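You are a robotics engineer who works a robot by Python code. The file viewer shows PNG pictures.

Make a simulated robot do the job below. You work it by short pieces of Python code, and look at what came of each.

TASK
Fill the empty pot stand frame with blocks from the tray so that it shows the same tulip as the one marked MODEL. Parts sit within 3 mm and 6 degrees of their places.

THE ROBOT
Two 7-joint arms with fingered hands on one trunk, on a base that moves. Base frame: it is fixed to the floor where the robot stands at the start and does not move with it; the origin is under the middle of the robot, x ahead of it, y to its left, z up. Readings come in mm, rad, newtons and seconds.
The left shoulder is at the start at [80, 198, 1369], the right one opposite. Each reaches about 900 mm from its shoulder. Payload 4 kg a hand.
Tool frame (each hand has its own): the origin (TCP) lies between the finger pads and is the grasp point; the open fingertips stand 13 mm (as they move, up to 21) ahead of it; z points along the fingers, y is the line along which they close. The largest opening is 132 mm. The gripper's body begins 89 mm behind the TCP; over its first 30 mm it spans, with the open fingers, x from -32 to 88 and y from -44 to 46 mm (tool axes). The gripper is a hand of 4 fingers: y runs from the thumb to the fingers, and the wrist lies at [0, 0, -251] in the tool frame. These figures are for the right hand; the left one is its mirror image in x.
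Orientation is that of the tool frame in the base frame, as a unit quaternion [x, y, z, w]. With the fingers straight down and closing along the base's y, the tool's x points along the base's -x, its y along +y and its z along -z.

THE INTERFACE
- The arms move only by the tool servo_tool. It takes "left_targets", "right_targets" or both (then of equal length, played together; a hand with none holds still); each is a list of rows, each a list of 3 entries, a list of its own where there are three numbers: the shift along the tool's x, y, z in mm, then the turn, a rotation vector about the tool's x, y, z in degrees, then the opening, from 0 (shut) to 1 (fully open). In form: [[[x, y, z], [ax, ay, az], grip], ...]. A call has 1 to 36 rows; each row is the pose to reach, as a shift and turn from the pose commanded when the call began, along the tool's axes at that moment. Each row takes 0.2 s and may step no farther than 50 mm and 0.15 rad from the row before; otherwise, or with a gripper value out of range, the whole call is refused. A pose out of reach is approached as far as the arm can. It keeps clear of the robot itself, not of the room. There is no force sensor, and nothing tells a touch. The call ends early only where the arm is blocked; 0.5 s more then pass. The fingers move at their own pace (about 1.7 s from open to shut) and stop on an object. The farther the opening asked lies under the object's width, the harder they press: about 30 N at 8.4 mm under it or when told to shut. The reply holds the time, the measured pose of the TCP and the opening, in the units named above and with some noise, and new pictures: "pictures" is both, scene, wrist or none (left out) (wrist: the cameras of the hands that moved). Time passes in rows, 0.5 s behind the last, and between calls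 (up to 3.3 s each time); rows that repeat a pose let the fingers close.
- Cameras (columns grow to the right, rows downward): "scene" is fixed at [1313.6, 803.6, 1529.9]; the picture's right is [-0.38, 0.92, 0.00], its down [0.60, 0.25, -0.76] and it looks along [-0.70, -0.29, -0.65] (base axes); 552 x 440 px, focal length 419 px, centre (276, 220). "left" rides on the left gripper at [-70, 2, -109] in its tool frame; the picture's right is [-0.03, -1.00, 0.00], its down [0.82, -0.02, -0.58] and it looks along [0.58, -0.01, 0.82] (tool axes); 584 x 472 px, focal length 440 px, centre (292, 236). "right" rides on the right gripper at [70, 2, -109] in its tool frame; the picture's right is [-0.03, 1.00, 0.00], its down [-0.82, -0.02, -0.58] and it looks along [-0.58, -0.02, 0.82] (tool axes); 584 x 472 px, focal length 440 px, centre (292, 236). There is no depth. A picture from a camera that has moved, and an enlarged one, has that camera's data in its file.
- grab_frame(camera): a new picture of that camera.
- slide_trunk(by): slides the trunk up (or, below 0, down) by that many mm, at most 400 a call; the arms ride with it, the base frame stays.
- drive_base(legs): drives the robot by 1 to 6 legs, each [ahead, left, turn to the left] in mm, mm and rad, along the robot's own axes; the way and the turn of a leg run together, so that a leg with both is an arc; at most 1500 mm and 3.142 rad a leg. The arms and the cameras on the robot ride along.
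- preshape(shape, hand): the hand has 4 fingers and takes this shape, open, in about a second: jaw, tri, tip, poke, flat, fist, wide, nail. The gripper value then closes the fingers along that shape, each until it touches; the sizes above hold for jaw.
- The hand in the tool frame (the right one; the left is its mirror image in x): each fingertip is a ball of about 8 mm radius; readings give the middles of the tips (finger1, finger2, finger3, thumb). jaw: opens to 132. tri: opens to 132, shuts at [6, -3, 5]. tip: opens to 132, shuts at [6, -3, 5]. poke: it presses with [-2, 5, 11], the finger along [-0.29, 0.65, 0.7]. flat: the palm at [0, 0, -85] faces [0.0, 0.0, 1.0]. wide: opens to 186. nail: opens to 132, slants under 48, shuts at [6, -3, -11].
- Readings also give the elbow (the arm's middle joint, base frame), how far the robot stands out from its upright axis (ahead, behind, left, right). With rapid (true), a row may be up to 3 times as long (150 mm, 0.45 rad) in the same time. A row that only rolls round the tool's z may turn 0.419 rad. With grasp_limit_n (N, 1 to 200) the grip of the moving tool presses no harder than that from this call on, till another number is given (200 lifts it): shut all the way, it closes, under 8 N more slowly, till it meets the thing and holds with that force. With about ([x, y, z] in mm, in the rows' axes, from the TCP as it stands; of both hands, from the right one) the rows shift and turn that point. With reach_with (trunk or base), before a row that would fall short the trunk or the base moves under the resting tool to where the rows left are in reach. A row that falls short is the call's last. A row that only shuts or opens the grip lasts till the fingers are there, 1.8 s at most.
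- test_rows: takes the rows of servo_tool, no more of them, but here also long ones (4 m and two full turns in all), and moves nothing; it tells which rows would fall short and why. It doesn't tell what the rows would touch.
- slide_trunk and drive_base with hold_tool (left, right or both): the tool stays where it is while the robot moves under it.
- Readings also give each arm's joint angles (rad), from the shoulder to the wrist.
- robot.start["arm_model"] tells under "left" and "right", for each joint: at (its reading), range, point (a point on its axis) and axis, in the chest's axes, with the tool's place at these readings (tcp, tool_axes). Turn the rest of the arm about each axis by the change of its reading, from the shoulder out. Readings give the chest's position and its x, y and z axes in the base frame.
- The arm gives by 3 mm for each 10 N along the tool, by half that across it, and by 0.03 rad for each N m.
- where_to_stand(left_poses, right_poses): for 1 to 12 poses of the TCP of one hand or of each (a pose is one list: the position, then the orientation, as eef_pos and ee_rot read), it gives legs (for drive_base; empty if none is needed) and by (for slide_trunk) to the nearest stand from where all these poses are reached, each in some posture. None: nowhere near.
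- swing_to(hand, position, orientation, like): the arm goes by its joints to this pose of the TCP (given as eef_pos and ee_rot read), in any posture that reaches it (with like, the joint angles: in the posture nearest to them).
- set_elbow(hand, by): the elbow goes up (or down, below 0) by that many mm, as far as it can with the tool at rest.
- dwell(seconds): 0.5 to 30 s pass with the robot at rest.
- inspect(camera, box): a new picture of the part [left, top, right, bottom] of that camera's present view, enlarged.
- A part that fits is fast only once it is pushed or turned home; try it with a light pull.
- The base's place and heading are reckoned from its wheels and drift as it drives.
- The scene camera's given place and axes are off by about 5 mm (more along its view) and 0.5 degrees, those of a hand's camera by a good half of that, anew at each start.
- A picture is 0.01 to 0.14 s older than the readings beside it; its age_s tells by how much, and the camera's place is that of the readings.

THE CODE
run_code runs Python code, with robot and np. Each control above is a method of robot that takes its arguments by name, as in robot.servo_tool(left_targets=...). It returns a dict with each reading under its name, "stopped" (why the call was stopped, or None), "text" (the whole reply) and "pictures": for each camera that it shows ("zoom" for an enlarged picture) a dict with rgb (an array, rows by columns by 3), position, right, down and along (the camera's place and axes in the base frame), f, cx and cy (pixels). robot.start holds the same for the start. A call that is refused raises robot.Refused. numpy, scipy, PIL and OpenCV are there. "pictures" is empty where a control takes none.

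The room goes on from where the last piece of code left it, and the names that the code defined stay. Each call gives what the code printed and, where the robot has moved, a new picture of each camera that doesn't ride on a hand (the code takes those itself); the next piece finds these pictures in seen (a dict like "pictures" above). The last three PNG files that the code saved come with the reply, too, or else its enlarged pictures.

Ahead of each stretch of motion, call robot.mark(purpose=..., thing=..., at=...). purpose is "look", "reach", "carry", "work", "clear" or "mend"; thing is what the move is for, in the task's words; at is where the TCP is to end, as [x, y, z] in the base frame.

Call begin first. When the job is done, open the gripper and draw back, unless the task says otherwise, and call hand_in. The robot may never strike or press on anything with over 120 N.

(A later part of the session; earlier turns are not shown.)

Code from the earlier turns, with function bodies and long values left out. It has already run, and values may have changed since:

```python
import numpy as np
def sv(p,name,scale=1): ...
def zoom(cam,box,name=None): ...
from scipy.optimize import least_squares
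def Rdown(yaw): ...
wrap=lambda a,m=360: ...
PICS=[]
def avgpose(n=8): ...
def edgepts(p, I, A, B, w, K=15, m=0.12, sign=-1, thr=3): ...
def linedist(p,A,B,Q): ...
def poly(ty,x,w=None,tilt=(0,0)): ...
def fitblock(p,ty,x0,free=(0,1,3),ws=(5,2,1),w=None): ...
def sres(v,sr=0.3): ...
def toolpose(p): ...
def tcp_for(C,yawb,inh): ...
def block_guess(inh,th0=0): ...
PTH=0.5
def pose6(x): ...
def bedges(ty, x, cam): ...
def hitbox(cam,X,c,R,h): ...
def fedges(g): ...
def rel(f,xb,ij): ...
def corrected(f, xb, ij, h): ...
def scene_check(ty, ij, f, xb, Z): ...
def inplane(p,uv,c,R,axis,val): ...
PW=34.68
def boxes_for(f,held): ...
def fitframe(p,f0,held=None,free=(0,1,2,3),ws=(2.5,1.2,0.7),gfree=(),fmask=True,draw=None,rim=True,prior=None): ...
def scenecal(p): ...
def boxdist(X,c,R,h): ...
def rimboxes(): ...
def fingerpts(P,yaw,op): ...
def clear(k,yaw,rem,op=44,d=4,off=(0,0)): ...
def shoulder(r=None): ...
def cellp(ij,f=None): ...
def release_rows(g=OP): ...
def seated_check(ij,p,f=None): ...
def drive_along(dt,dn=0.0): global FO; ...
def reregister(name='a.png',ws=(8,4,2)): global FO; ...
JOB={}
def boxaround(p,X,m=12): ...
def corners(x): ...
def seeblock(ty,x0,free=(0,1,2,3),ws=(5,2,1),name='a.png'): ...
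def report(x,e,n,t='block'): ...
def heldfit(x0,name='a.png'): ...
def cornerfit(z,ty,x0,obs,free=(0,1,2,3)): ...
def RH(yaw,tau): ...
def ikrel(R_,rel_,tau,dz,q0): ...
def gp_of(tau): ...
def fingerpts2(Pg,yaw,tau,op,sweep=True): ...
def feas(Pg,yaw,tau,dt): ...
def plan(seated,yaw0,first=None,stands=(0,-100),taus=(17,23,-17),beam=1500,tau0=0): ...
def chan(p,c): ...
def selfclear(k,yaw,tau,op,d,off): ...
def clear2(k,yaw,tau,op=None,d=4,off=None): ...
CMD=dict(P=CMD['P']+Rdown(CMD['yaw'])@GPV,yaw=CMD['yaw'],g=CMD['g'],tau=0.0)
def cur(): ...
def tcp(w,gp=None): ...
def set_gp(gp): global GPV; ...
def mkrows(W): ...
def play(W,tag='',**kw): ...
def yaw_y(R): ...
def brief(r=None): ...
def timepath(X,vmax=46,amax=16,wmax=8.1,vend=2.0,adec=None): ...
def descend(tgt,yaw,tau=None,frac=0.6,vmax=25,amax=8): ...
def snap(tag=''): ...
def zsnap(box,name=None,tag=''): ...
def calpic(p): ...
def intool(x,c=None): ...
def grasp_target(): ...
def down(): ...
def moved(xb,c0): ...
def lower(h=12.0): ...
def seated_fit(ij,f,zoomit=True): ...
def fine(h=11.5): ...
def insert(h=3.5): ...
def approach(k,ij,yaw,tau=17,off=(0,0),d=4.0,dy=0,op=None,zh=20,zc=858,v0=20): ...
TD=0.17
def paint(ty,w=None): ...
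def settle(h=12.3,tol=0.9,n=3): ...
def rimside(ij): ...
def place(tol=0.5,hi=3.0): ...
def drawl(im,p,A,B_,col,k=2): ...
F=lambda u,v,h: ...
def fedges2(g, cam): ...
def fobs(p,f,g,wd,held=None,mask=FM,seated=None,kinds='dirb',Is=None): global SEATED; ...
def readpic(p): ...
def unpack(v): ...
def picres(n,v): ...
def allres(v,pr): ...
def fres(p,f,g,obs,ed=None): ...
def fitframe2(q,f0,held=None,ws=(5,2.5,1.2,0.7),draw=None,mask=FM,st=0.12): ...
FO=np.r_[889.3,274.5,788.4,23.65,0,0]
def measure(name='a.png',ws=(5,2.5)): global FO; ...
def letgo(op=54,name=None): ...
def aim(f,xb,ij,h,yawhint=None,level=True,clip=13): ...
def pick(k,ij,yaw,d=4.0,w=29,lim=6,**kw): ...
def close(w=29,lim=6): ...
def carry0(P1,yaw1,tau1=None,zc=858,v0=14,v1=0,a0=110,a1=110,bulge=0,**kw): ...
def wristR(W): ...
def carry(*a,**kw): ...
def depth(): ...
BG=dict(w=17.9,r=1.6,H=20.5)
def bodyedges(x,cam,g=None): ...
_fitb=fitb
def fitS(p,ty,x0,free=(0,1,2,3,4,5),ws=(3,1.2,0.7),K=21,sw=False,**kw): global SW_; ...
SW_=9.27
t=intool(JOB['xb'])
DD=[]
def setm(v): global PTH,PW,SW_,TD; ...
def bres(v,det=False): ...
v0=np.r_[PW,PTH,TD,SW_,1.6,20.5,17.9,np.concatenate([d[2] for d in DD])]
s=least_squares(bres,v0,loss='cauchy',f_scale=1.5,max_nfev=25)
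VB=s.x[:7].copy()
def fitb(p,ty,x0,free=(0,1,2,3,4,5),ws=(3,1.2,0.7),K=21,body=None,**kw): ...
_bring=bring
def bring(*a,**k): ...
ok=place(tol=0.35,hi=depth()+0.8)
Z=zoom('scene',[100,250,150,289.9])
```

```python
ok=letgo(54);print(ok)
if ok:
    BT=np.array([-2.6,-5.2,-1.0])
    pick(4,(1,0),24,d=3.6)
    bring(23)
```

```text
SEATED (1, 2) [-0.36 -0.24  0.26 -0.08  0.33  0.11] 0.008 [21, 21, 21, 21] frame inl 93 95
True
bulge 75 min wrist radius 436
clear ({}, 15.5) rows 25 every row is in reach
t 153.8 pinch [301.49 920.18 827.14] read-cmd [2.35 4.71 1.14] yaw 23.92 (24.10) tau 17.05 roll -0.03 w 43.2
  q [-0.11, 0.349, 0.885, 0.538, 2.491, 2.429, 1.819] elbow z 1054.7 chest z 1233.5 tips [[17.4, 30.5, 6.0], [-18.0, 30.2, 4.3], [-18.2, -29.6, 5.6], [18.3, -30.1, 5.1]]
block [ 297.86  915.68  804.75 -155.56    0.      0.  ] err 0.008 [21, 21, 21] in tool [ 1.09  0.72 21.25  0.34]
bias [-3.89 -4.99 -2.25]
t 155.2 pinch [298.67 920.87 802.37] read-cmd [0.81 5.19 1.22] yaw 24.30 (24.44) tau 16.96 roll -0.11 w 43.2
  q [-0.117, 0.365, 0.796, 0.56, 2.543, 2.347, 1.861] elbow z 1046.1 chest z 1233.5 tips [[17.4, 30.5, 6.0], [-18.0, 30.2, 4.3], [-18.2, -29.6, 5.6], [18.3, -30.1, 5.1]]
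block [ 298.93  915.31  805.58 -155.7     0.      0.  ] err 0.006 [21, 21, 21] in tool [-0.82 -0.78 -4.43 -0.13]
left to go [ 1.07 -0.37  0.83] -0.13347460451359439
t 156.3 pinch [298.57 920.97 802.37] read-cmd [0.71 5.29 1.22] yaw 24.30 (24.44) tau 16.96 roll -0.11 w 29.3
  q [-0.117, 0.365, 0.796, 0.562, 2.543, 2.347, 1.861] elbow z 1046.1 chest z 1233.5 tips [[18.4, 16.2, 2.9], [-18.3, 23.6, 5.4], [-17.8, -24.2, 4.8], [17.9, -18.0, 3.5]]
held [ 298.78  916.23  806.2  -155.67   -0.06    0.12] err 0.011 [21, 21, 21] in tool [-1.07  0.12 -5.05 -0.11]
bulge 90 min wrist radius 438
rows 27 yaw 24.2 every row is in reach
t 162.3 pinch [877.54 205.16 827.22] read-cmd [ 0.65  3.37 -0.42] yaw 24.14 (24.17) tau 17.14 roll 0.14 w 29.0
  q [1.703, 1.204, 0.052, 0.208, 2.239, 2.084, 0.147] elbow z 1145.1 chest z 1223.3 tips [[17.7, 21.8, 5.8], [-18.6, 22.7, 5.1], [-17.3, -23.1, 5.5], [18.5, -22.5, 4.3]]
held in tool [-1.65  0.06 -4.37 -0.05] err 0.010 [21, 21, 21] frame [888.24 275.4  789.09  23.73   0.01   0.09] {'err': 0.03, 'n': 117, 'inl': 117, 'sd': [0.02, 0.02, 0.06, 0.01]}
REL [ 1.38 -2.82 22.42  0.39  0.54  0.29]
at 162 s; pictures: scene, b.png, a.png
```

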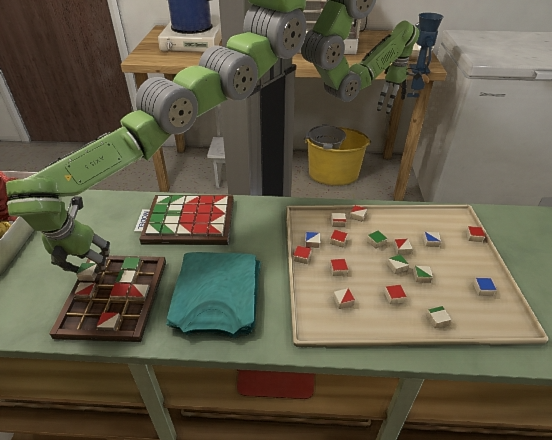

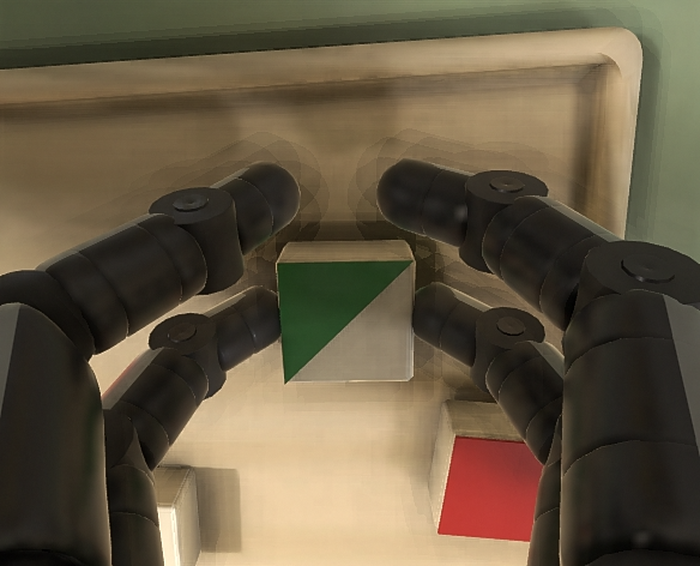

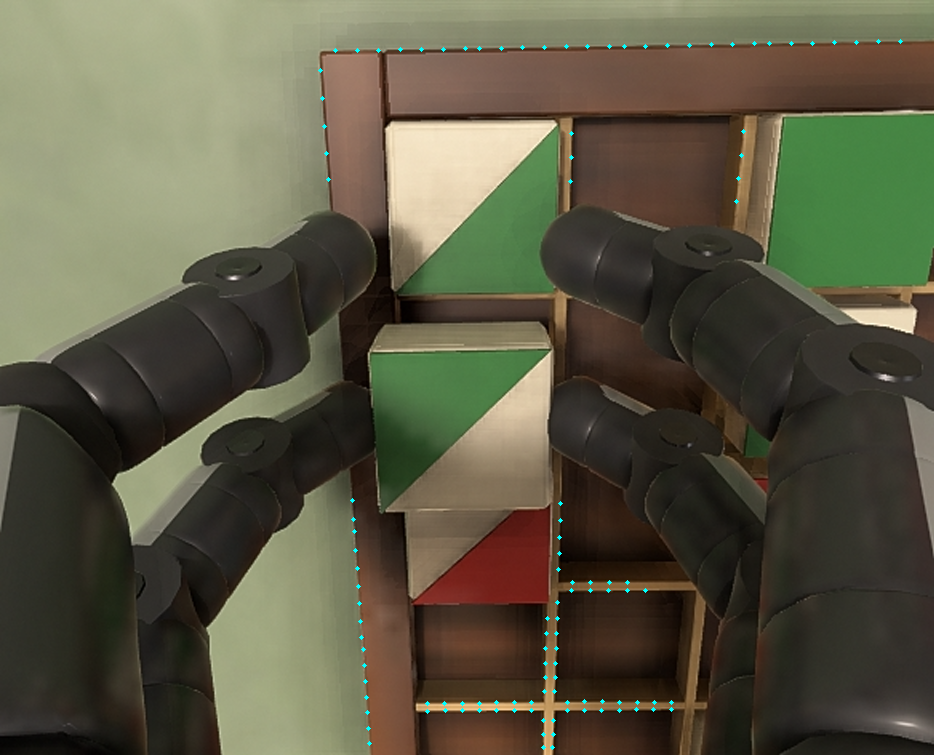

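```python
def lower(h=12.0):
    f=JOB['f'].copy();f[:2]=FO[:2]+0.2*(f[:2]-FO[:2]);f[2]=max(f[2],FO[2])
    P,yaw,tau=aim(f,JOB['xb'],JOB['ij'],h+0.5)
    W=descend(P,yaw,tau,frac=0.45,vmax=10,amax=4)
    r=play(W,'lower');brief();measure()
ok=place(tol=0.35,hi=3.3);print(ok)
Z=zoom('scene',[65,250,115,289.9]);sv(Z,'c.png',1.6)
```

```text
t 163.3 pinch [877.5  205.73 817.22] read-cmd [ 2.38  2.7  -1.1 ] yaw 23.68 (23.79) tau 17.14 roll 0.07 w 28.6
  q [1.703, 1.251, -0.089, 0.298, 2.243, 2.082, 0.157] elbow z 1137.4 chest z 1223.8 tips [[17.7, 21.8, 5.8], [-18.6, 22.7, 5.1], [-17.6, -24.7, 6.4], [18.5, -22.5, 4.3]]
held in tool [-1.56 -0.35 -3.86 -0.33] err 0.007 [21, 21, 21] frame [886.87 275.93 788.97  23.88  -0.01   0.03] {'err': 0.027, 'n': 109, 'inl': 109, 'sd': [0.02, 0.02, 0.06, 0.01]}
REL [ 1.09 -2.06 12.69 -0.42  0.52 -0.57]
step [-1.83  1.43 -0.79  0.42  0.    0.  ]
t 164.4 pinch [874.73 206.39 814.62] read-cmd [ 1.44  1.93 -2.91] yaw 24.26 (24.21) tau 17.14 roll 0.16 w 28.6
  q [1.702, 1.15, 0.047, 0.291, 2.215, 2.126, 0.119] elbow z 1128.8 chest z 1223.8 tips [[17.7, 21.8, 5.8], [-18.6, 22.7, 5.1], [-17.8, -22.9, 4.8], [18.5, -22.5, 4.3]]
held in tool [-1.57  0.05 -3.98 -0.11] err 0.010 [21, 21, 21] frame [887.8  275.67 789.09  23.74   0.1    0.03] {'err': 0.027, 'n': 110, 'inl': 110, 'sd': [0.02, 0.02, 0.06, 0.02]}
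REL [-0.57  0.76 12.04  0.37  0.55  0.04]
step [ 0.82 -0.46 -0.14 -0.37  0.    0.  ]
t 165.5 pinch [876.07 205.15 815.6 ] read-cmd [ 1.96  1.15 -1.79] yaw 23.64 (23.84) tau 17.20 roll 0.31 w 28.9
  q [1.702, 1.213, -0.04, 0.293, 2.234, 2.098, 0.148] elbow z 1135.6 chest z 1223.8 tips [[17.7, 21.8, 5.8], [-18.6, 22.7, 5.1], [-17.8, -22.9, 4.8], [18.5, -22.5, 4.3]]
held in tool [-1.68  0.29 -4.11  0.09] err 0.008 [21, 21, 21] frame [887.1  275.57 789.41  23.89   0.01   0.08] {'err': 0.024, 'n': 111, 'inl': 111, 'sd': [0.02, 0.02, 0.06, 0.01]}
REL [ 0.55 -0.03 11.59  0.04  0.64  0.43]
step [-0.52 -0.2   0.31 -0.04  0.    0.  ]
t 166.5 pinch [874.77 205.85 815.6 ] read-cmd [ 1.18  2.05 -2.1 ] yaw 23.64 (23.80) tau 17.20 roll 0.31 w 28.8
  q [1.702, 1.185, 0.002, 0.291, 2.225, 2.112, 0.138] elbow z 1130.1 chest z 1223.8 tips [[17.7, 21.8, 5.8], [-18.6, 22.7, 5.1], [-17.8, -22.9, 4.8], [18.5, -22.5, 4.3]]
held in tool [-1.64  0.11 -4.18 -0.05] err 0.014 [21, 21, 21] frame [887.33 275.23 788.92  23.86  -0.02   0.1 ] {'err': 0.024, 'n': 110, 'inl': 110, 'sd': [0.02, 0.02, 0.05, 0.01]}
REL [-0.1   0.23 12.42 -0.1   0.66  0.32]
step [ 0.19 -0.18 -9.12  0.1   0.    0.  ]
t 167.7 pinch [876.25 205.93 810.19] read-cmd [2.47 2.3  1.61] yaw 23.85 (23.90) tau 16.87 roll -0.32 w 29.0
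  q [1.702, 1.279, -0.157, 0.316, 2.264, 2.044, 0.187] elbow z 1134.3 chest z 1225.5 tips [[17.7, 21.8, 5.8], [-17.6, 24.3, 5.2], [-17.8, -22.9, 4.8], [18.5, -22.5, 4.3]]
held in tool [-1.76  0.58 -4.52  0.11] err 0.011 [21, 21, 21] frame [886.63 275.86 786.    24.01   0.     0.1 ] {'err': 0.027, 'n': 83, 'inl': 83, 'sd': [0.02, 0.02, 0.07, 0.02]}
REL [ 0.32 -0.52  6.59 -0.    0.74  1.01]
True
at 168 s; pictures: scene, a.png, c.png
```

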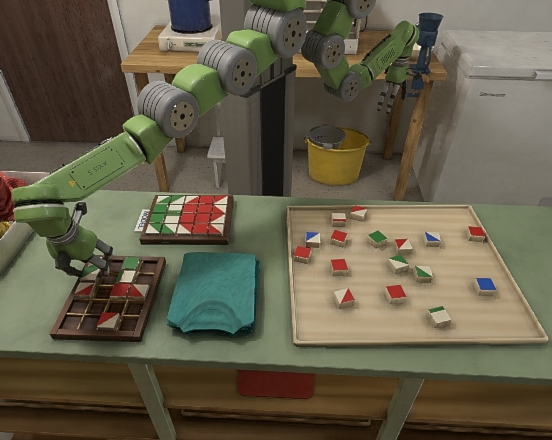

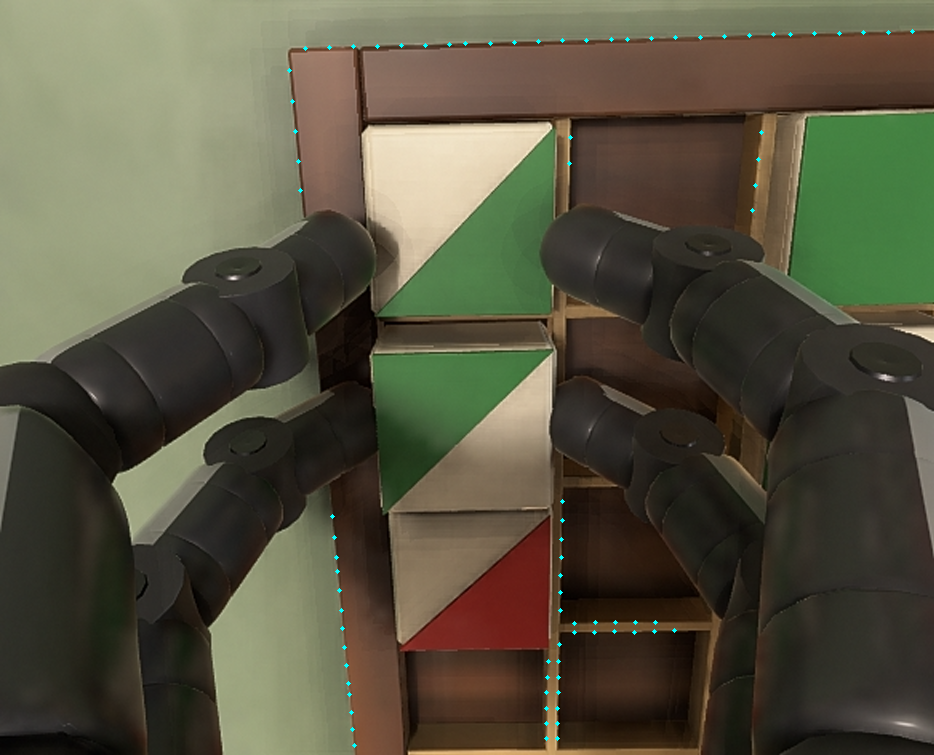

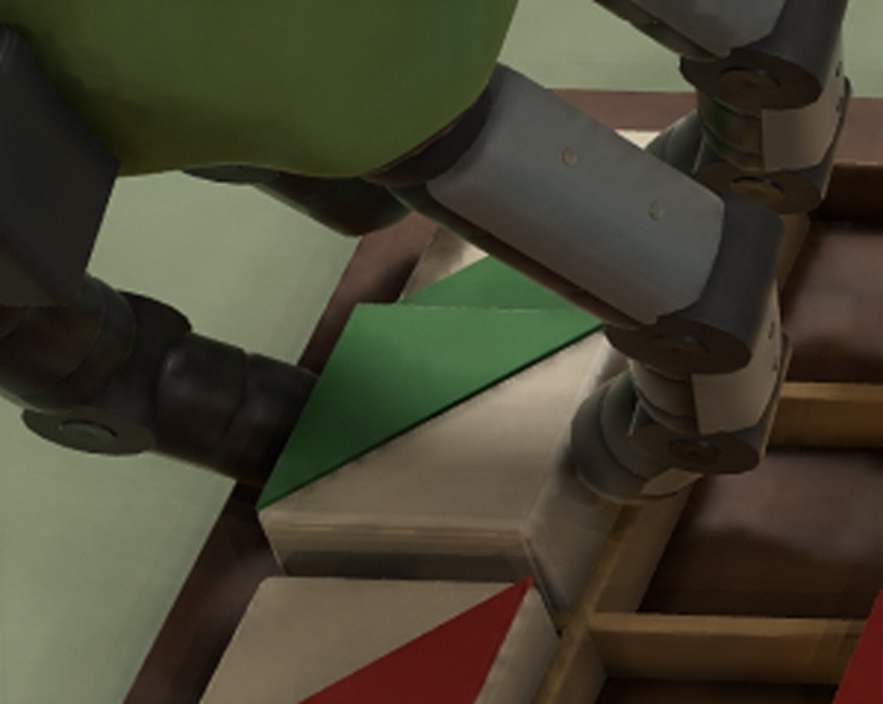

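```python
def depth():
    ij=JOB['ij'];ax=int(round(wrap(CMD['yaw']-FO[3])/90))%2;d=-intool(JOB['xb'])[2]
    rim=(ij[0] in(0,4)) if ax else (ij[1] in(0,3))
    return d+(1.3 if rim else -0.5)
ok=letgo(54);print(ok)
if ok:
    BT=np.array([-2.5,-5.0,-1.0])
    pick(8,(0,1),57,d=3.4)
    bring(113)
    ok=place(tol=0.4,hi=depth());print(ok)
```

```text
SEATED (1, 0) [-0.    0.02  0.21 -1.16  0.18  0.23] 0.01 [21, 21, 21] frame inl 92 92
True
bulge 165 min wrist radius 430
clear ({}, 76.1) rows 23 right hand would fall short: row 19 (row 19: joint 3, 6 at its end (1 is at the shoulder); short by 9.0 mm and 0.0 rad; another posture of the arm reaches the last pose; with reach_with the robot looks for a place from which the rows are in reach)
Traceback (most recent call last):
  File "code91", line 8, in <module>
    pick(8,(0,1),57,d=3.4)
    ~~~~^^^^^^^^^^^^^^^^^^
  File "code80", line 3, in pick
    approach(k,ij,yaw,d=d,op=kw.pop('op',43),**kw)
    ~~~~~~~~^^^^^^^^^^^^^^^^^^^^^^^^^^^^^^^^^^^^^^
  File "code61", line 19, in approach
    t_=test(W);print('clear',_clear2(k,yaw-WO['a'],tau,W[-1,4]*132,d,off),'rows',len(W),t_.split('\n')[0]);assert t_.startswith('every row')
                                                                                                                  ~~~~~~~~~~~~~^^^^^^^^^^^^^
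AssertionError
at 169 s; pictures: scene, 411_zoom.png
```

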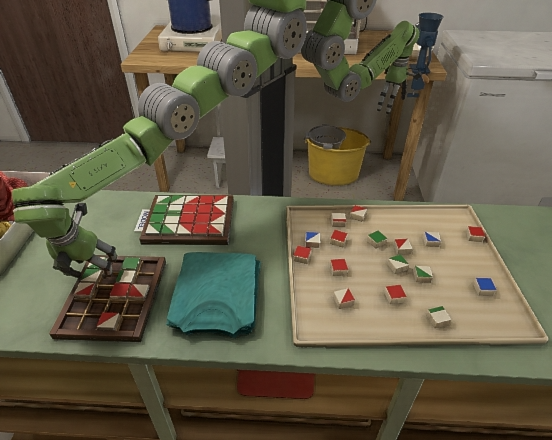

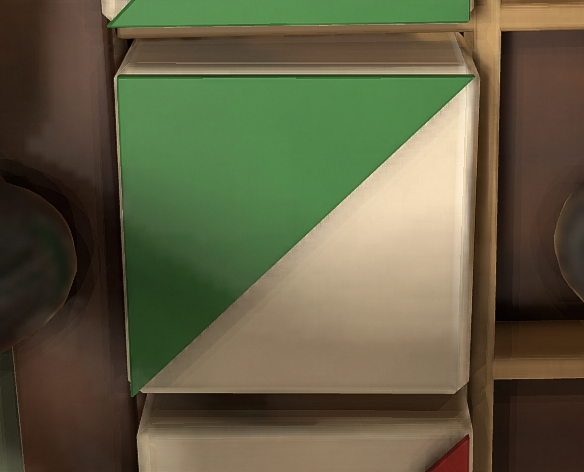

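```python
pick(8,(0,1),147,d=3.4)
bring(113)
ok=place(tol=0.4,hi=depth());print(ok)
```

```text
bulge 45 min wrist radius 364
clear ({}, 80.4) rows 22 every row is in reach
t 174.0 pinch [463.41 760.96 826.51] read-cmd [2.55 4.02 0.51] yaw 146.97 (146.94) tau 17.18 roll 0.07 w 42.5
  q [0.063, -0.428, 1.471, 0.857, 1.737, 2.642, -0.855] elbow z 1014.4 chest z 1217.7 tips [[18.6, 29.4, 5.0], [-17.6, 29.4, 5.8], [-17.4, -29.2, 5.1], [18.5, -29.6, 4.2]]
block [ 458.93  756.92  806.05 -122.92    0.      0.  ] err 0.010 [21, 21, 21, 21] in tool [-1.61  1.07 19.95  0.14]
bias [-4.44 -5.02 -0.95]
t 175.2 pinch [459.91 762.89 801.14] read-cmd [ 0.99  5.97 -1.51] yaw 146.86 (147.08) tau 17.06 roll 0.08 w 42.5
  q [0.054, -0.408, 1.367, 0.916, 1.791, 2.583, -0.787] elbow z 998.1 chest z 1217.6 tips [[18.6, 29.4, 5.0], [-17.6, 29.4, 5.8], [-17.4, -29.2, 5.1], [18.5, -29.6, 4.2]]
block [ 460.81  756.47  806.33 -122.75    0.      0.  ] err 0.005 [21, 21, 21, 21] in tool [ 1.83 -0.64 -3.68  0.17]
left to go [ 1.88 -0.46  0.28] 0.16772283312678837
t 176.8 pinch [462.11 761.46 803.61] read-cmd [1.3  4.99 0.68] yaw 146.97 (147.25) tau 17.18 roll 0.07 w 27.4
  q [0.059, -0.412, 1.372, 0.915, 1.789, 2.583, -0.796] elbow z 998.7 chest z 1217.6 tips [[18.1, 13.6, 2.3], [-18.3, 24.1, 5.1], [-17.8, -23.1, 5.0], [18.1, -15.2, 3.9]]
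held [ 460.02  757.    805.51 -122.63   -0.23    0.1 ] err 0.007 [21, 21, 21, 19] in tool [-0.95 -0.02 -2.58  0.12]
bulge 75 min wrist radius 361
rows 21 yaw 113.8 every row is in reach
t 182.2 pinch [822.2  229.97 827.26] read-cmd [-0.25  5.92 -2.18] yaw 113.84 (113.81) tau 16.62 roll 0.02 w 28.7
  q [1.677, 0.108, 1.056, 0.737, 2.187, 2.115, -1.461] elbow z 1015.6 chest z 1214.1 tips [[18.0, 21.3, 4.1], [-18.1, 22.8, 5.4], [-17.1, -23.1, 4.9], [18.4, -22.4, 5.1]]
held in tool [-0.75 -0.08 -2.01  0.18] err 0.013 [21, 17, 20, 18] frame [888.96 273.04 788.82  23.84  -0.03  -0.02] {'err': 0.033, 'n': 82, 'inl': 82, 'sd': [0.02, 0.04, 0.14, 0.02]}
REL [-0.43  2.85 22.13  0.16 -0.35 -0.2 ]
t 183.3 pinch [823.5  226.47 818.76] read-cmd [ 0.28  3.83 -1.65] yaw 113.84 (113.66) tau 16.62 roll 0.02 w 28.6
  q [1.681, 0.115, 1.03, 0.737, 2.203, 2.089, -1.443] elbow z 1012.2 chest z 1214.1 tips [[18.0, 21.3, 4.1], [-18.1, 22.8, 5.4], [-17.1, -23.1, 4.9], [18.4, -22.4, 5.1]]
held in tool [-0.78 -0.18 -2.11  0.14] err 0.012 [21, 17, 20, 18] frame [888.79 273.32 787.84  23.69  -0.06   0.01] {'err': 0.026, 'n': 62, 'inl': 61, 'sd': [0.02, 0.05, 0.24, 0.02]}
REL [-0.16  0.73 14.12  0.1  -0.26 -0.11]
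step [ 0.44 -0.6  -2.22 -0.1   0.    0.  ]
t 184.0 pinch [825.39 227.1  817.15] read-cmd [ 1.73  5.07 -1.05] yaw 113.39 (113.56) tau 16.65 roll 0.21 w 28.6
  q [1.679, 0.126, 1.018, 0.733, 2.204, 2.082, -1.429] elbow z 1007.1 chest z 1214.1 tips [[18.0, 21.3, 4.1], [-18.1, 22.8, 5.4], [-17.1, -23.1, 4.9], [18.4, -22.4, 5.1]]
held in tool [-0.79 -0.17 -2.16  0.14] err 0.010 [21, 16, 20, 18] frame [887.74 273.19 788.81  24.09  -0.03   0.01] {'err': 0.03, 'n': 61, 'inl': 61, 'sd': [0.02, 0.05, 0.23, 0.02]}
REL [ 0.86  0.33 11.   -0.39 -0.22 -0.31]
step [-0.64 -0.65  0.9   0.39  0.    0.  ]
t 184.8 pinch [822.   226.75 817.84] read-cmd [-1.02  5.37 -1.25] yaw 113.82 (113.95) tau 16.68 roll 0.11 w 28.7
  q [1.681, 0.117, 1.026, 0.737, 2.204, 2.087, -1.443] elbow z 1012.6 chest z 1214.1 tips [[18.0, 21.3, 4.1], [-18.1, 22.8, 5.4], [-17.1, -23.1, 4.9], [18.4, -22.4, 5.1]]
held in tool [-0.83 -0.11 -2.22  0.23] err 0.012 [21, 16, 21, 17] frame [888.73 272.73 788.24  23.96  -0.06   0.01] {'err': 0.025, 'n': 59, 'inl': 59, 'sd': [0.02, 0.05, 0.26, 0.02]}
REL [-0.67  0.63 12.52  0.22 -0.43 -0.22]
step [ 0.86 -0.31 -0.62 -0.22  0.    0.  ]
t 185.5 pinch [823.2  226.55 816.64] read-cmd [-0.68  5.48 -1.83] yaw 113.82 (113.73) tau 16.68 roll 0.11 w 28.7
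  q [1.681, 0.12, 1.021, 0.735, 2.206, 2.084, -1.44] elbow z 1010.4 chest z 1214.1 tips [[18.0, 21.3, 4.1], [-18.1, 22.8, 5.4], [-17.1, -23.1, 4.9], [18.4, -22.4, 5.1]]
held in tool [-0.85 -0.32 -2.26  0.17] err 0.009 [21, 16, 20, 17] frame [888.97 272.33 788.5   23.76  -0.05   0.01] {'err': 0.027, 'n': 61, 'inl': 61, 'sd': [0.02, 0.05, 0.24, 0.02]}
REL [ 0.11  0.23 11.68  0.14 -0.09 -0.26]
step [-0.01 -0.25 -8.37 -0.14  0.    0.  ]
t 186.8 pinch [824.1  225.25 809.34] read-cmd [ 0.23  4.44 -0.76] yaw 113.82 (113.59) tau 16.68 roll 0.11 w 28.7
  q [1.682, 0.127, 0.998, 0.735, 2.22, 2.059, -1.426] elbow z 1005.8 chest z 1214.0 tips [[18.0, 21.3, 4.1], [-18.1, 22.8, 5.4], [-17.1, -23.1, 4.9], [18.4, -22.4, 5.1]]
held in tool [-0.86 -0.25 -2.39  0.04] err 0.012 [21, 16, 21, 17] frame [888.59 272.91 787.02  23.6   -0.07   0.01] {'err': 0.031, 'n': 55, 'inl': 55, 'sd': [0.02, 0.05, 0.26, 0.02]}
REL [ 0.02 -0.52  4.9   0.03  0.13 -1.3 ]
True
at 187 s; pictures: scene, b.png, a.png
```

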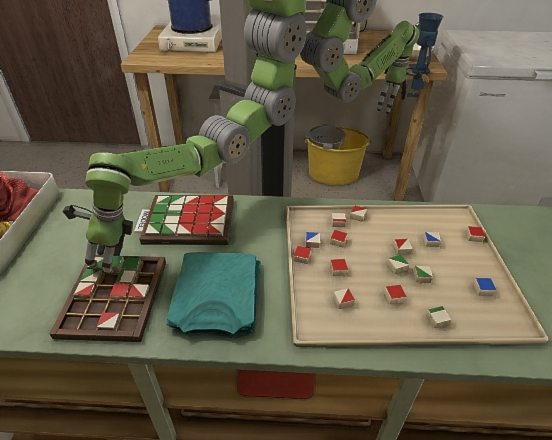

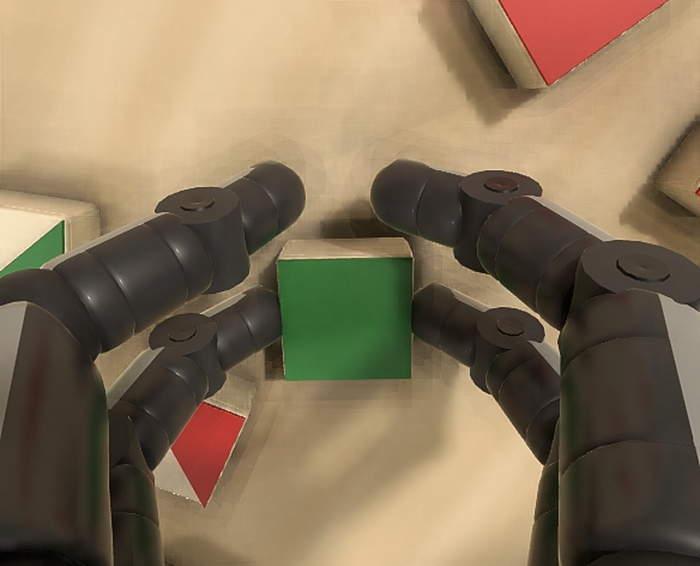

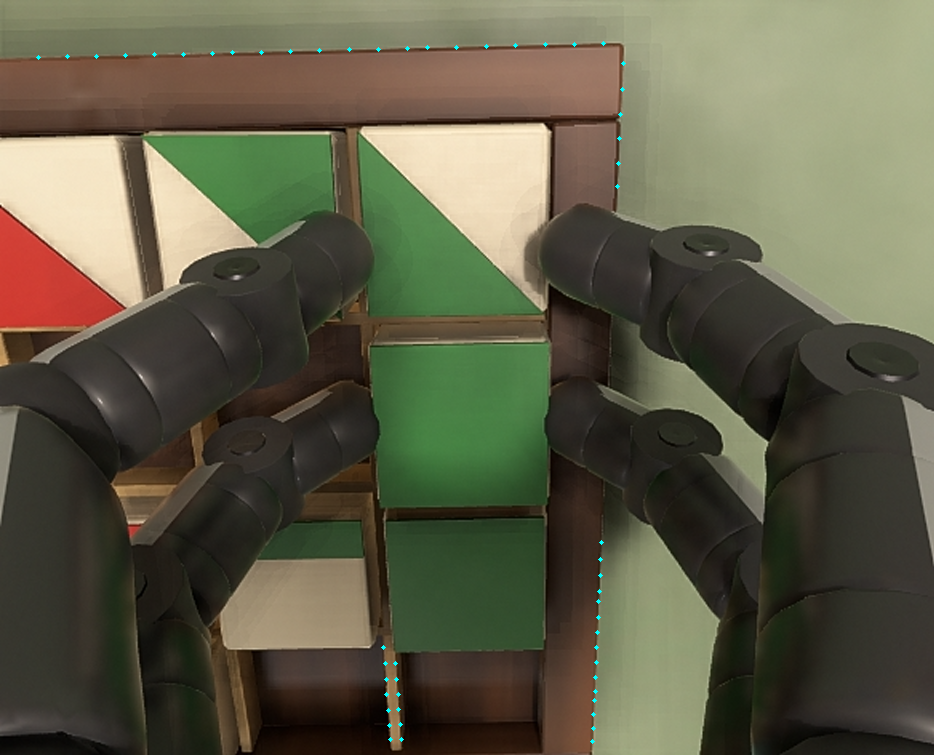

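```python
def fine(h=11.5,gain=0.72):
    P,yaw,tau=aim(JOB['f'],JOB['xb'],JOB['ij'],h);c0=cur();b=np.r_[P,yaw,c0[4],tau]
    if abs(tau-c0[5])<0.01: b[:2]=c0[:2]+gain*(b[:2]-c0[:2]);b[3]=c0[3]+gain*(b[3]-c0[3])
    dz=b[2]-c0[2]
    b[2]=c0[2]+(dz*0.8 if dz<-0.7 else dz*0.6 if dz>1.5 else 0);print('step',b-c0)
    r=play([c0+0.6*(b-c0),b],'fine');brief();measure()
def insert(h=3.5,gain=0.75):
    P,yaw,tau=aim(JOB['f'],JOB['xb'],JOB['ij'],h,level=False);c0=cur();b=np.r_[P,yaw,c0[4],tau]
    b[:2]=c0[:2]+gain*(b[:2]-c0[:2]);b[3]=c0[3]+gain*(b[3]-c0[3]);print('step',b-c0)
    W=[]
    for s in (0.08,0.35,0.72,1): m=b.copy();m[2]=c0[2]+s*(b[2]-c0[2]);W.append(m)
    r=play(W,'insert');brief();measure()
def place(tol=0.6,hi=3.0):
    h0=11.9 if rimside(JOB['ij']) else 10.5
    if JOB['er'][2]>17: lower(h0+0.5)
    for _ in range(3):
        e=JOB['er']
        if np.abs(e[:2]).max()+0.3*abs(e[3])<tol+0.1 and e[2]<h0+2.2: break
        fine(h0)
    e=JOB['er']
    if np.abs(e[:2]).max()>0.85 or np.abs(e[4:]).max()>3: print('not aligned');return False
    insert(hi);e=JOB['er']
    return e[2]+0.31*np.abs(e[4:]).sum()<7.9
def close(w=29,lim=6):
    P,yaw=grasp_target();c0=cur();b=np.r_[c0[:3]+0.7*(P-c0[:3]),yaw,CMD['g'],CMD['tau']];c_=b.copy();c_[4]=w/132;c0[4]=w/132
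    d=Rdown(yaw).T@(P-CMD['P'])
    W=[b,b,c_] if (abs(d[0])>2.0 or abs(d[1])>1.8 or abs(d[2])>1.0) else [c0]
    r=play(W,'close',grasp_limit_n=lim);brief()
    heldfit(JOB['x'])
ok=letgo(54);print(ok)
if ok:
    pick(19,(2,1),125,d=3.4)
    bring(113)
    ok=place(hi=depth());print(ok)
```

```text
SEATED (0, 1) [-0.35 -0.3   0.07 -0.22 -0.11  0.12] 0.007 [21, 21, 21, 21] frame inl 54 55
True
bulge 0 min wrist radius 399
clear ({}, 65.5) rows 20 every row is in reach
t 193.2 pinch [618.33 843.61 825.63] read-cmd [ 1.2   2.5  -0.37] yaw 124.46 (124.86) tau 16.71 roll 0.16 w 42.9
  q [0.333, 0.435, 0.787, 0.578, 1.892, 2.487, -0.576] elbow z 1042.7 chest z 1220.2 tips [[18.3, 30.6, 5.1], [-17.7, 28.8, 4.7], [-18.0, -28.3, 4.0], [18.1, -28.9, 5.4]]
block [ 616.38  842.41  806.23 -144.6     0.      0.  ] err 0.004 [21, 21, 21, 21] in tool [-1.5  -0.13 19.77  0.55]
bias [-3.25 -3.7  -0.77]
t 194.3 pinch [617.32 847.39 801.68] read-cmd [ 0.93  4.97 -1.15] yaw 125.09 (125.40) tau 16.92 roll 0.15 w 42.9
  q [0.328, 0.449, 0.698, 0.611, 1.95, 2.41, -0.513] elbow z 1032.1 chest z 1220.2 tips [[18.3, 30.6, 5.1], [-17.7, 28.8, 4.7], [-18.0, -28.3, 4.0], [18.1, -28.9, 5.4]]
block [ 617.13  842.17  806.95 -144.57    0.      0.  ] err 0.006 [21, 21, 21, 21] in tool [ 0.63 -0.47 -4.12  0.03]
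left to go [ 0.75 -0.24  0.72] 0.027651242453657687
t 195.4 pinch [617.34 847.64 802.02] read-cmd [ 0.96  5.22 -0.81] yaw 124.94 (125.40) tau 16.78 roll 0.08 w 29.0
  q [0.328, 0.447, 0.698, 0.613, 1.95, 2.412, -0.513] elbow z 1030.2 chest z 1220.2 tips [[18.4, 13.8, 1.9], [-17.9, 24.0, 5.3], [-17.8, -23.7, 5.0], [17.8, -17.3, 2.6]]
held [ 616.47  841.53  807.12 -144.45    0.25    0.35] err 0.009 [21, 21, 21, 21] in tool [ 0.77  0.45 -4.29  0.15]
bulge 0 min wrist radius 441
rows 21 yaw 113.6 every row is in reach
t 200.9 pinch [896.96 259.73 826.67] read-cmd [ 0.07  4.45 -1.25] yaw 113.67 (113.58) tau 16.94 roll 0.06 w 29.0
  q [1.587, 0.469, 0.768, 0.546, 2.251, 1.972, -1.267] elbow z 1049.5 chest z 1220.7 tips [[17.8, 22.2, 5.3], [-17.9, 23.2, 5.9], [-18.0, -22.9, 6.3], [17.5, -22.5, 4.6]]
held in tool [ 1.07 -0.09 -2.96  0.2 ] err 0.011 [21, 21, 19, 21] frame [888.99 273.21 788.41  23.72   0.04   0.01] {'err': 0.034, 'n': 109, 'inl': 109, 'sd': [0.03, 0.02, 0.07, 0.01]}
REL [ 0.21 -0.4  21.99  0.06 -0.28 -0.64]
t 202.0 pinch [894.36 259.93 815.97] read-cmd [-2.03  4.52 -1.46] yaw 113.67 (113.52) tau 16.94 roll 0.06 w 29.6
  q [1.587, 0.464, 0.745, 0.553, 2.264, 1.944, -1.248] elbow z 1044.0 chest z 1220.7 tips [[17.8, 22.2, 5.3], [-18.0, 22.8, 5.1], [-18.7, -22.7, 4.2], [17.5, -22.5, 4.6]]
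held in tool [ 0.96 -0.07 -3.34  0.22] err 0.013 [21, 21, 21, 21] frame [889.16 273.01 788.79  23.67   0.08   0.16] {'err': 0.03, 'n': 84, 'inl': 84, 'sd': [0.04, 0.02, 0.12, 0.02]}
REL [-0.32  0.33 11.54  0.06 -0.31 -0.64]
step [ 0.32 -0.13 -9.08 -0.05  0.    0.  ]
t 203.3 pinch [897.23 259.96 807.47] read-cmd [ 0.51  4.68 -0.88] yaw 113.42 (113.47) tau 16.93 roll 0.02 w 29.4
  q [1.587, 0.48, 0.712, 0.548, 2.278, 1.916, -1.22] elbow z 1041.4 chest z 1220.7 tips [[17.8, 22.2, 5.3], [-18.6, 24.0, 5.1], [-18.7, -22.7, 4.2], [17.5, -22.5, 4.6]]
held in tool [ 1.07  0.25 -3.32  0.46] err 0.010 [21, 21, 21, 21] frame [888.04 273.22 788.13  24.06   0.04   0.04] {'err': 0.033, 'n': 80, 'inl': 79, 'sd': [0.04, 0.02, 0.11, 0.02]}
REL [ 0.5  -0.41  3.07 -0.13 -0.45 -1.52]
True
at 203 s; pictures: scene, b.png, a.png
```

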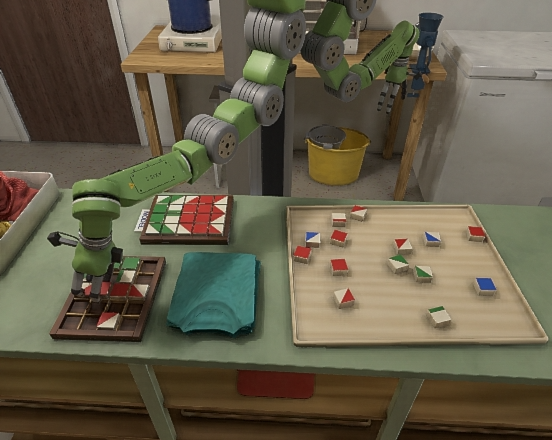

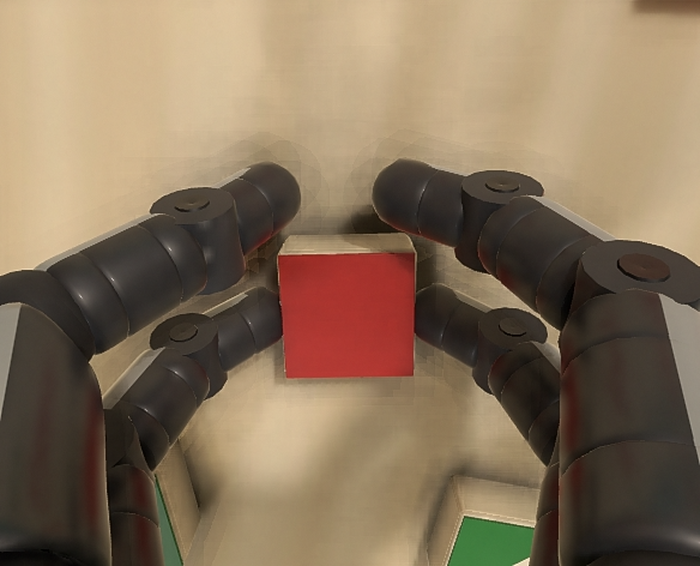

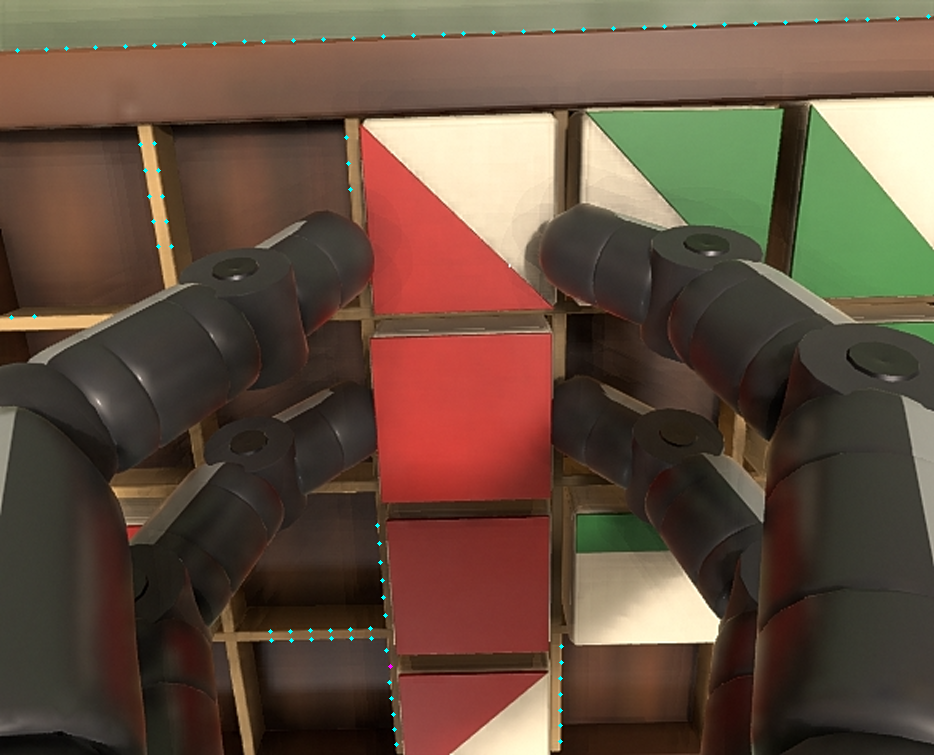

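```python
ok=letgo(54);print(ok)
if ok:
    BT=np.array([-2.5,-4.3,-1.0])
    pick(23,(1,1),221,d=3.2,w=31.5,lim=3)
    JOB['xb'][4:]=0
    bring(113,h=25)
```

```text
SEATED (2, 1) [ 0.43 -0.19  0.12 -0.09 -0.08  0.26] 0.008 [21, 21, 21, 21] frame inl 81 81
True
bulge 0 min wrist radius 430
clear ({}, 11.7) rows 22 every row is in reach
t 209.5 pinch [636.74 944.96 825.24] read-cmd [-0.88  5.94 -0.76] yaw -138.92 (221.36) tau 17.07 roll 0.01 w 43.2
  q [0.332, 0.532, 0.709, 0.503, 2.491, 1.763, -1.756] elbow z 1062.0 chest z 1225.3 tips [[18.5, 30.2, 5.2], [-18.4, 30.1, 4.8], [-17.6, -28.7, 4.7], [18.3, -30.5, 5.1]]
block [ 638.2   937.26  806.36 -138.21    0.      0.  ] err 0.008 [21, 4, 21, 21] in tool [-0.72  1.7  19.64  0.43]
bias [-1.92 -6.05 -0.64]
Traceback (most recent call last):
  File "code94", line 4, in <module>
    pick(23,(1,1),221,d=3.2,w=31.5,lim=3)
    ~~~~^^^^^^^^^^^^^^^^^^^^^^^^^^^^^^^^^
  File "code80", line 3, in pick
    approach(k,ij,yaw,d=d,op=kw.pop('op',43),**kw)
    ~~~~~~~~^^^^^^^^^^^^^^^^^^^^^^^^^^^^^^^^^^^^^^
  File "code61", line 23, in approach
    assert e<0.05 and min(n)>=8
           ^^^^^^^^^^^^^^^^^^^^
AssertionError
at 209 s; pictures: scene, a.png
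```

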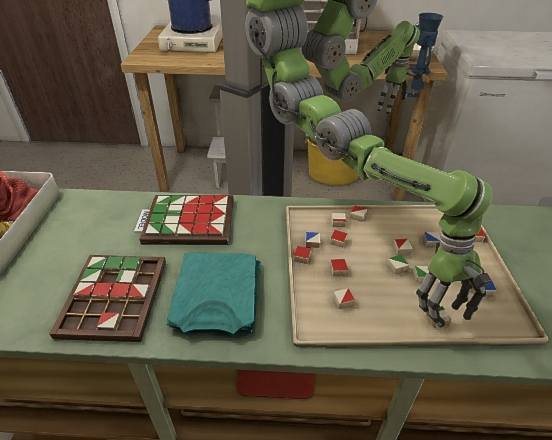

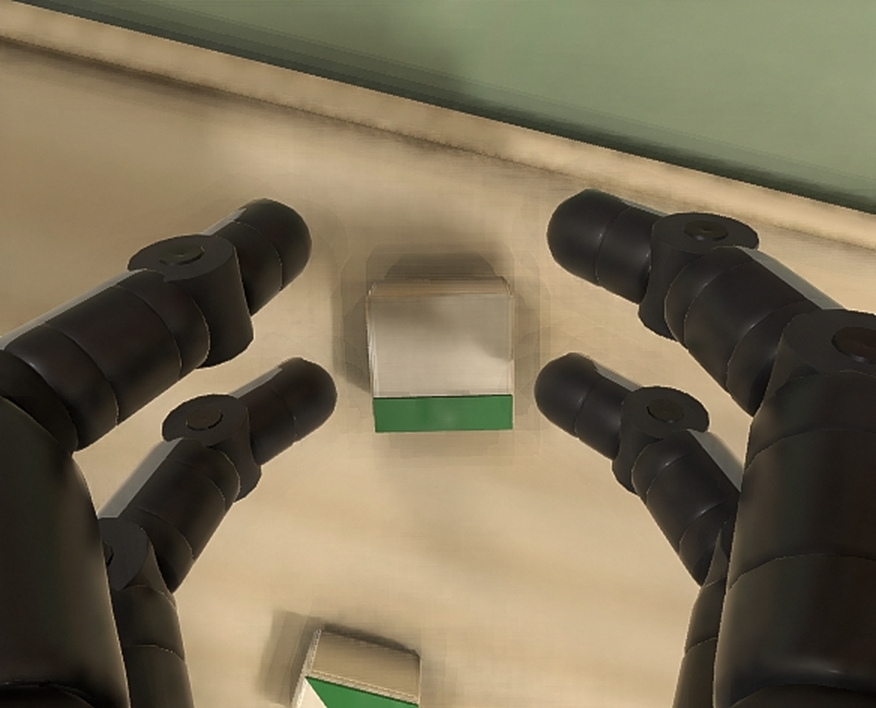

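```python
z=calpic(PICS[-1]);x=JOB['x'];sc=z['f']/np.linalg.norm(z['position']-x[:3]);I=chan(z,'G')
print([np.round(np.median(linedist(z,A,B_,edgepts(z,I,A,B_,0.6,K=21,m=.08))/sc),3) for A,B_ in bedges('GS',x,z['position'])])
print([np.round(np.median(linedist(z,A,B_,edgepts(z,I,A,B_,0.6,K=21,m=.08))/sc),3) for A,B_ in zip(poly('GS',x),np.roll(poly('GS',x),-1,0))])
sv(z,'a.png',1.5)
```

```text
[np.float64(-0.002), np.float64(0.223), np.float64(-0.0), np.float64(0.006)]
[np.float64(-0.002), np.float64(0.004), np.float64(-0.0), np.float64(0.006)]
at 209 s; pictures: a.png
```

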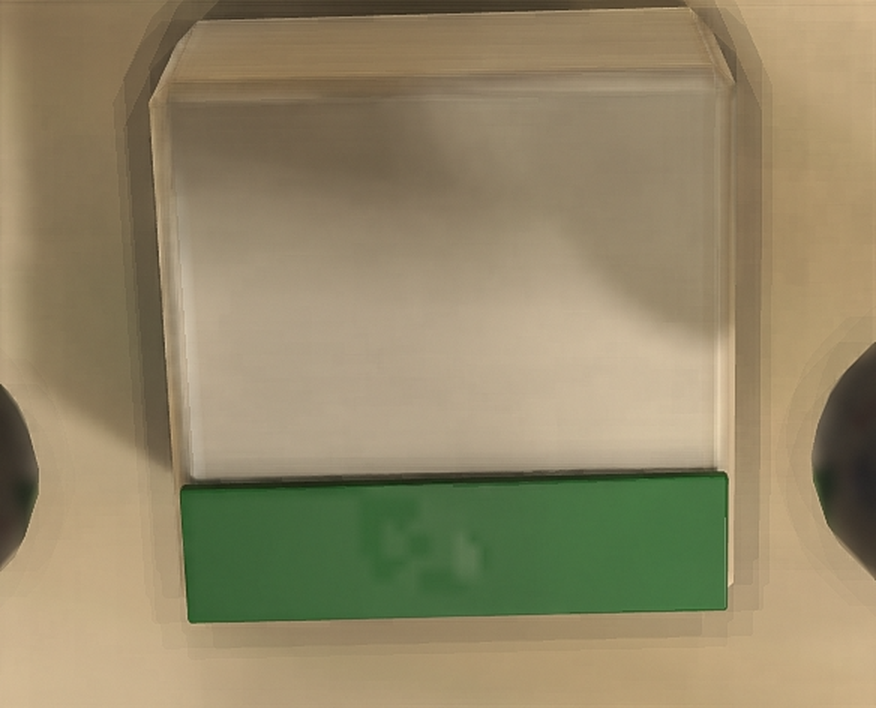

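```python
def fitb(p,ty,x0,free=(0,1,2,3,4,5),ws=(3,1.2,0.7),K=21,body=None,det=False,**kw):
    body=JOB.get('inframe',False) if body is None else body
    I=chan(p,ty[0]);IL=chan(p,'L');x=np.r_[x0,np.zeros(6-len(x0))].astype(float);free=list(free);cam=np.array(p['position'])
    painted={'F':[0,1,2,3],'T':[0,1],'S':[0]}[ty[1]]
    for wd in ws:
        E=[edgepts(p,IL,A,B_,wd,K=K,thr=3,m=0.08,sign=1) if (ty[1]!='F' and k==1 and wd<1.3) else edgepts(p,I,A,B_,wd,K=K,thr=3,m=0.08) for k,(A,B_) in enumerate(bedges(ty,x,cam))] if ty[1]=='S' else [edgepts(p,I,A,B_,wd,K=K,thr=3,m=0.08) for A,B_ in bedges(ty,x,cam)]
        sc=p['f']/np.linalg.norm(cam-x[:3]);EB=[]
        for k,(A,B_,fc) in enumerate(bodyedges(x,cam)):
            n=pose6(x)@np.array([(1,0,0),(0,1,0),(-1,0,0),(0,-1,0)][k]);d=(A+B_)/2-cam;ang=np.degrees(np.arctan2(d@n,-d[2]))
            use=body and wd<1.3 and not (k in painted and not fc and ang>12)
            EB.append(edgepts(p,IL,A,B_,min(wd,0.6),K=15,m=0,thr=6) if use else np.zeros((0,2)))
        def res(v):
            y=x.copy();y[free]=v
            r_=np.concatenate([linedist(p,A,B_,e) for (A,B_),e in zip(bedges(ty,y,cam),E)])/sc/0.04
            return np.r_[r_,np.concatenate([linedist(p,A,B_,e)/sc for (A,B_,_),e in zip(bodyedges(y,cam),EB)])/0.08]
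        s=least_squares(res,x[free],loss='cauchy',f_scale=1.0 if wd<2 else 5.0);x[free]=s.x
    N=sum(len(e) for e in E);rr=s.fun[:N]*0.04;k=np.cumsum([0]+[len(e) for e in E])
    if det: print('body',[(len(e),round(float(np.median(linedist(p,A,B_,e)/sc)),2)) if len(e) else None for (A,B_,_),e in zip(bodyedges(x,cam),EB)])
    return x,np.median(np.abs(rr)),[int((np.abs(rr[k[i]:k[i+1]])<0.15).sum()) for i in range(len(E))]
print(fitb(z,'GS',x,free=(0,1,2,3)))
down();close(w=31.5,lim=3);sv(PICS[-2],'b.png',1.2)
t=intool(JOB['xb']);assert abs(t[3])<4 and -6<t[2]<-1.5
JOB['xb'][4:]=0
bring(113,h=25)
print(fitb(calpic(PICS[-1]),'GS',JOB['xb'],ws=(1,0.6),det=True));sv(PICS[-1],'c.png',1.5)
```

```text
(array([ 638.56,  937.55,  806.39, -138.34,    0.  ,    0.  ]), np.float64(0.011789377155398729), [21, 21, 21, 0])
t 211.2 pinch [639.01 941.57 803.54] read-cmd [0.81 4.31 0.37] yaw -138.56 (221.79) tau 17.07 roll 0.06 w 43.2
  q [0.337, 0.529, 0.663, 0.508, 2.522, 1.702, -1.738] elbow z 1050.6 chest z 1225.3 tips [[18.5, 30.2, 5.2], [-18.4, 30.1, 4.8], [-17.6, -28.7, 4.7], [18.3, -30.5, 5.1]]
block [ 637.45  937.75  806.27 -138.24    0.      0.  ] err 0.008 [21, 0, 21, 21] in tool [-0.23 -0.86 -3.11 -0.03]
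left to go [-0.75  0.49 -0.09] -0.02799686406586943
t 212.3 pinch [639.03 941.35 803.54] read-cmd [0.83 4.09 0.38] yaw -138.45 (221.79) tau 17.06 roll 0.08 w 31.3
  q [0.337, 0.529, 0.663, 0.508, 2.522, 1.702, -1.738] elbow z 1050.6 chest z 1225.3 tips [[18.7, 23.0, 5.0], [-18.0, 24.7, 4.3], [-17.7, -25.6, 6.0], [18.1, -23.9, 5.7]]
held [ 638.3   937.11  804.71 -138.49   -4.07    5.33] err 0.017 [21, 20, 21, 21] in tool [-0.02  0.18 -1.55 -0.28]
bulge 0 min wrist radius 410
rows 22 yaw 114.2 every row is in reach
t 217.9 pinch [861.15 243.18 830.87] read-cmd [ 0.94  4.49 -1.36] yaw 114.08 (114.15) tau 16.94 roll 0.12 w 30.8
  q [1.628, 0.291, 0.881, 0.682, 2.21, 2.059, -1.377] elbow z 1033.0 chest z 1224.6 tips [[18.3, 23.7, 4.3], [-17.9, 23.5, 5.5], [-18.0, -24.3, 5.4], [18.1, -23.9, 5.7]]
held in tool [ 0.13 -0.26 -2.79  0.14] err 0.016 [21, 20, 21, 21] frame [888.45 272.41 788.05  23.99  -0.06  -0.06] {'err': 0.028, 'n': 105, 'inl': 103, 'sd': [0.02, 0.02, 0.03, 0.01]}
REL [ 0.72  0.83 26.47  0.3   0.14 -0.98]
body [None, (12, 0.01), (15, -0.03), (13, -0.0)]
(array([860.49, 238.67, 835.02, 114.29,   0.78,   0.46]), np.float64(0.016257944676640095), [21, 20, 21, 21])
at 218 s; pictures: scene, b.png, a.png, c.png
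```

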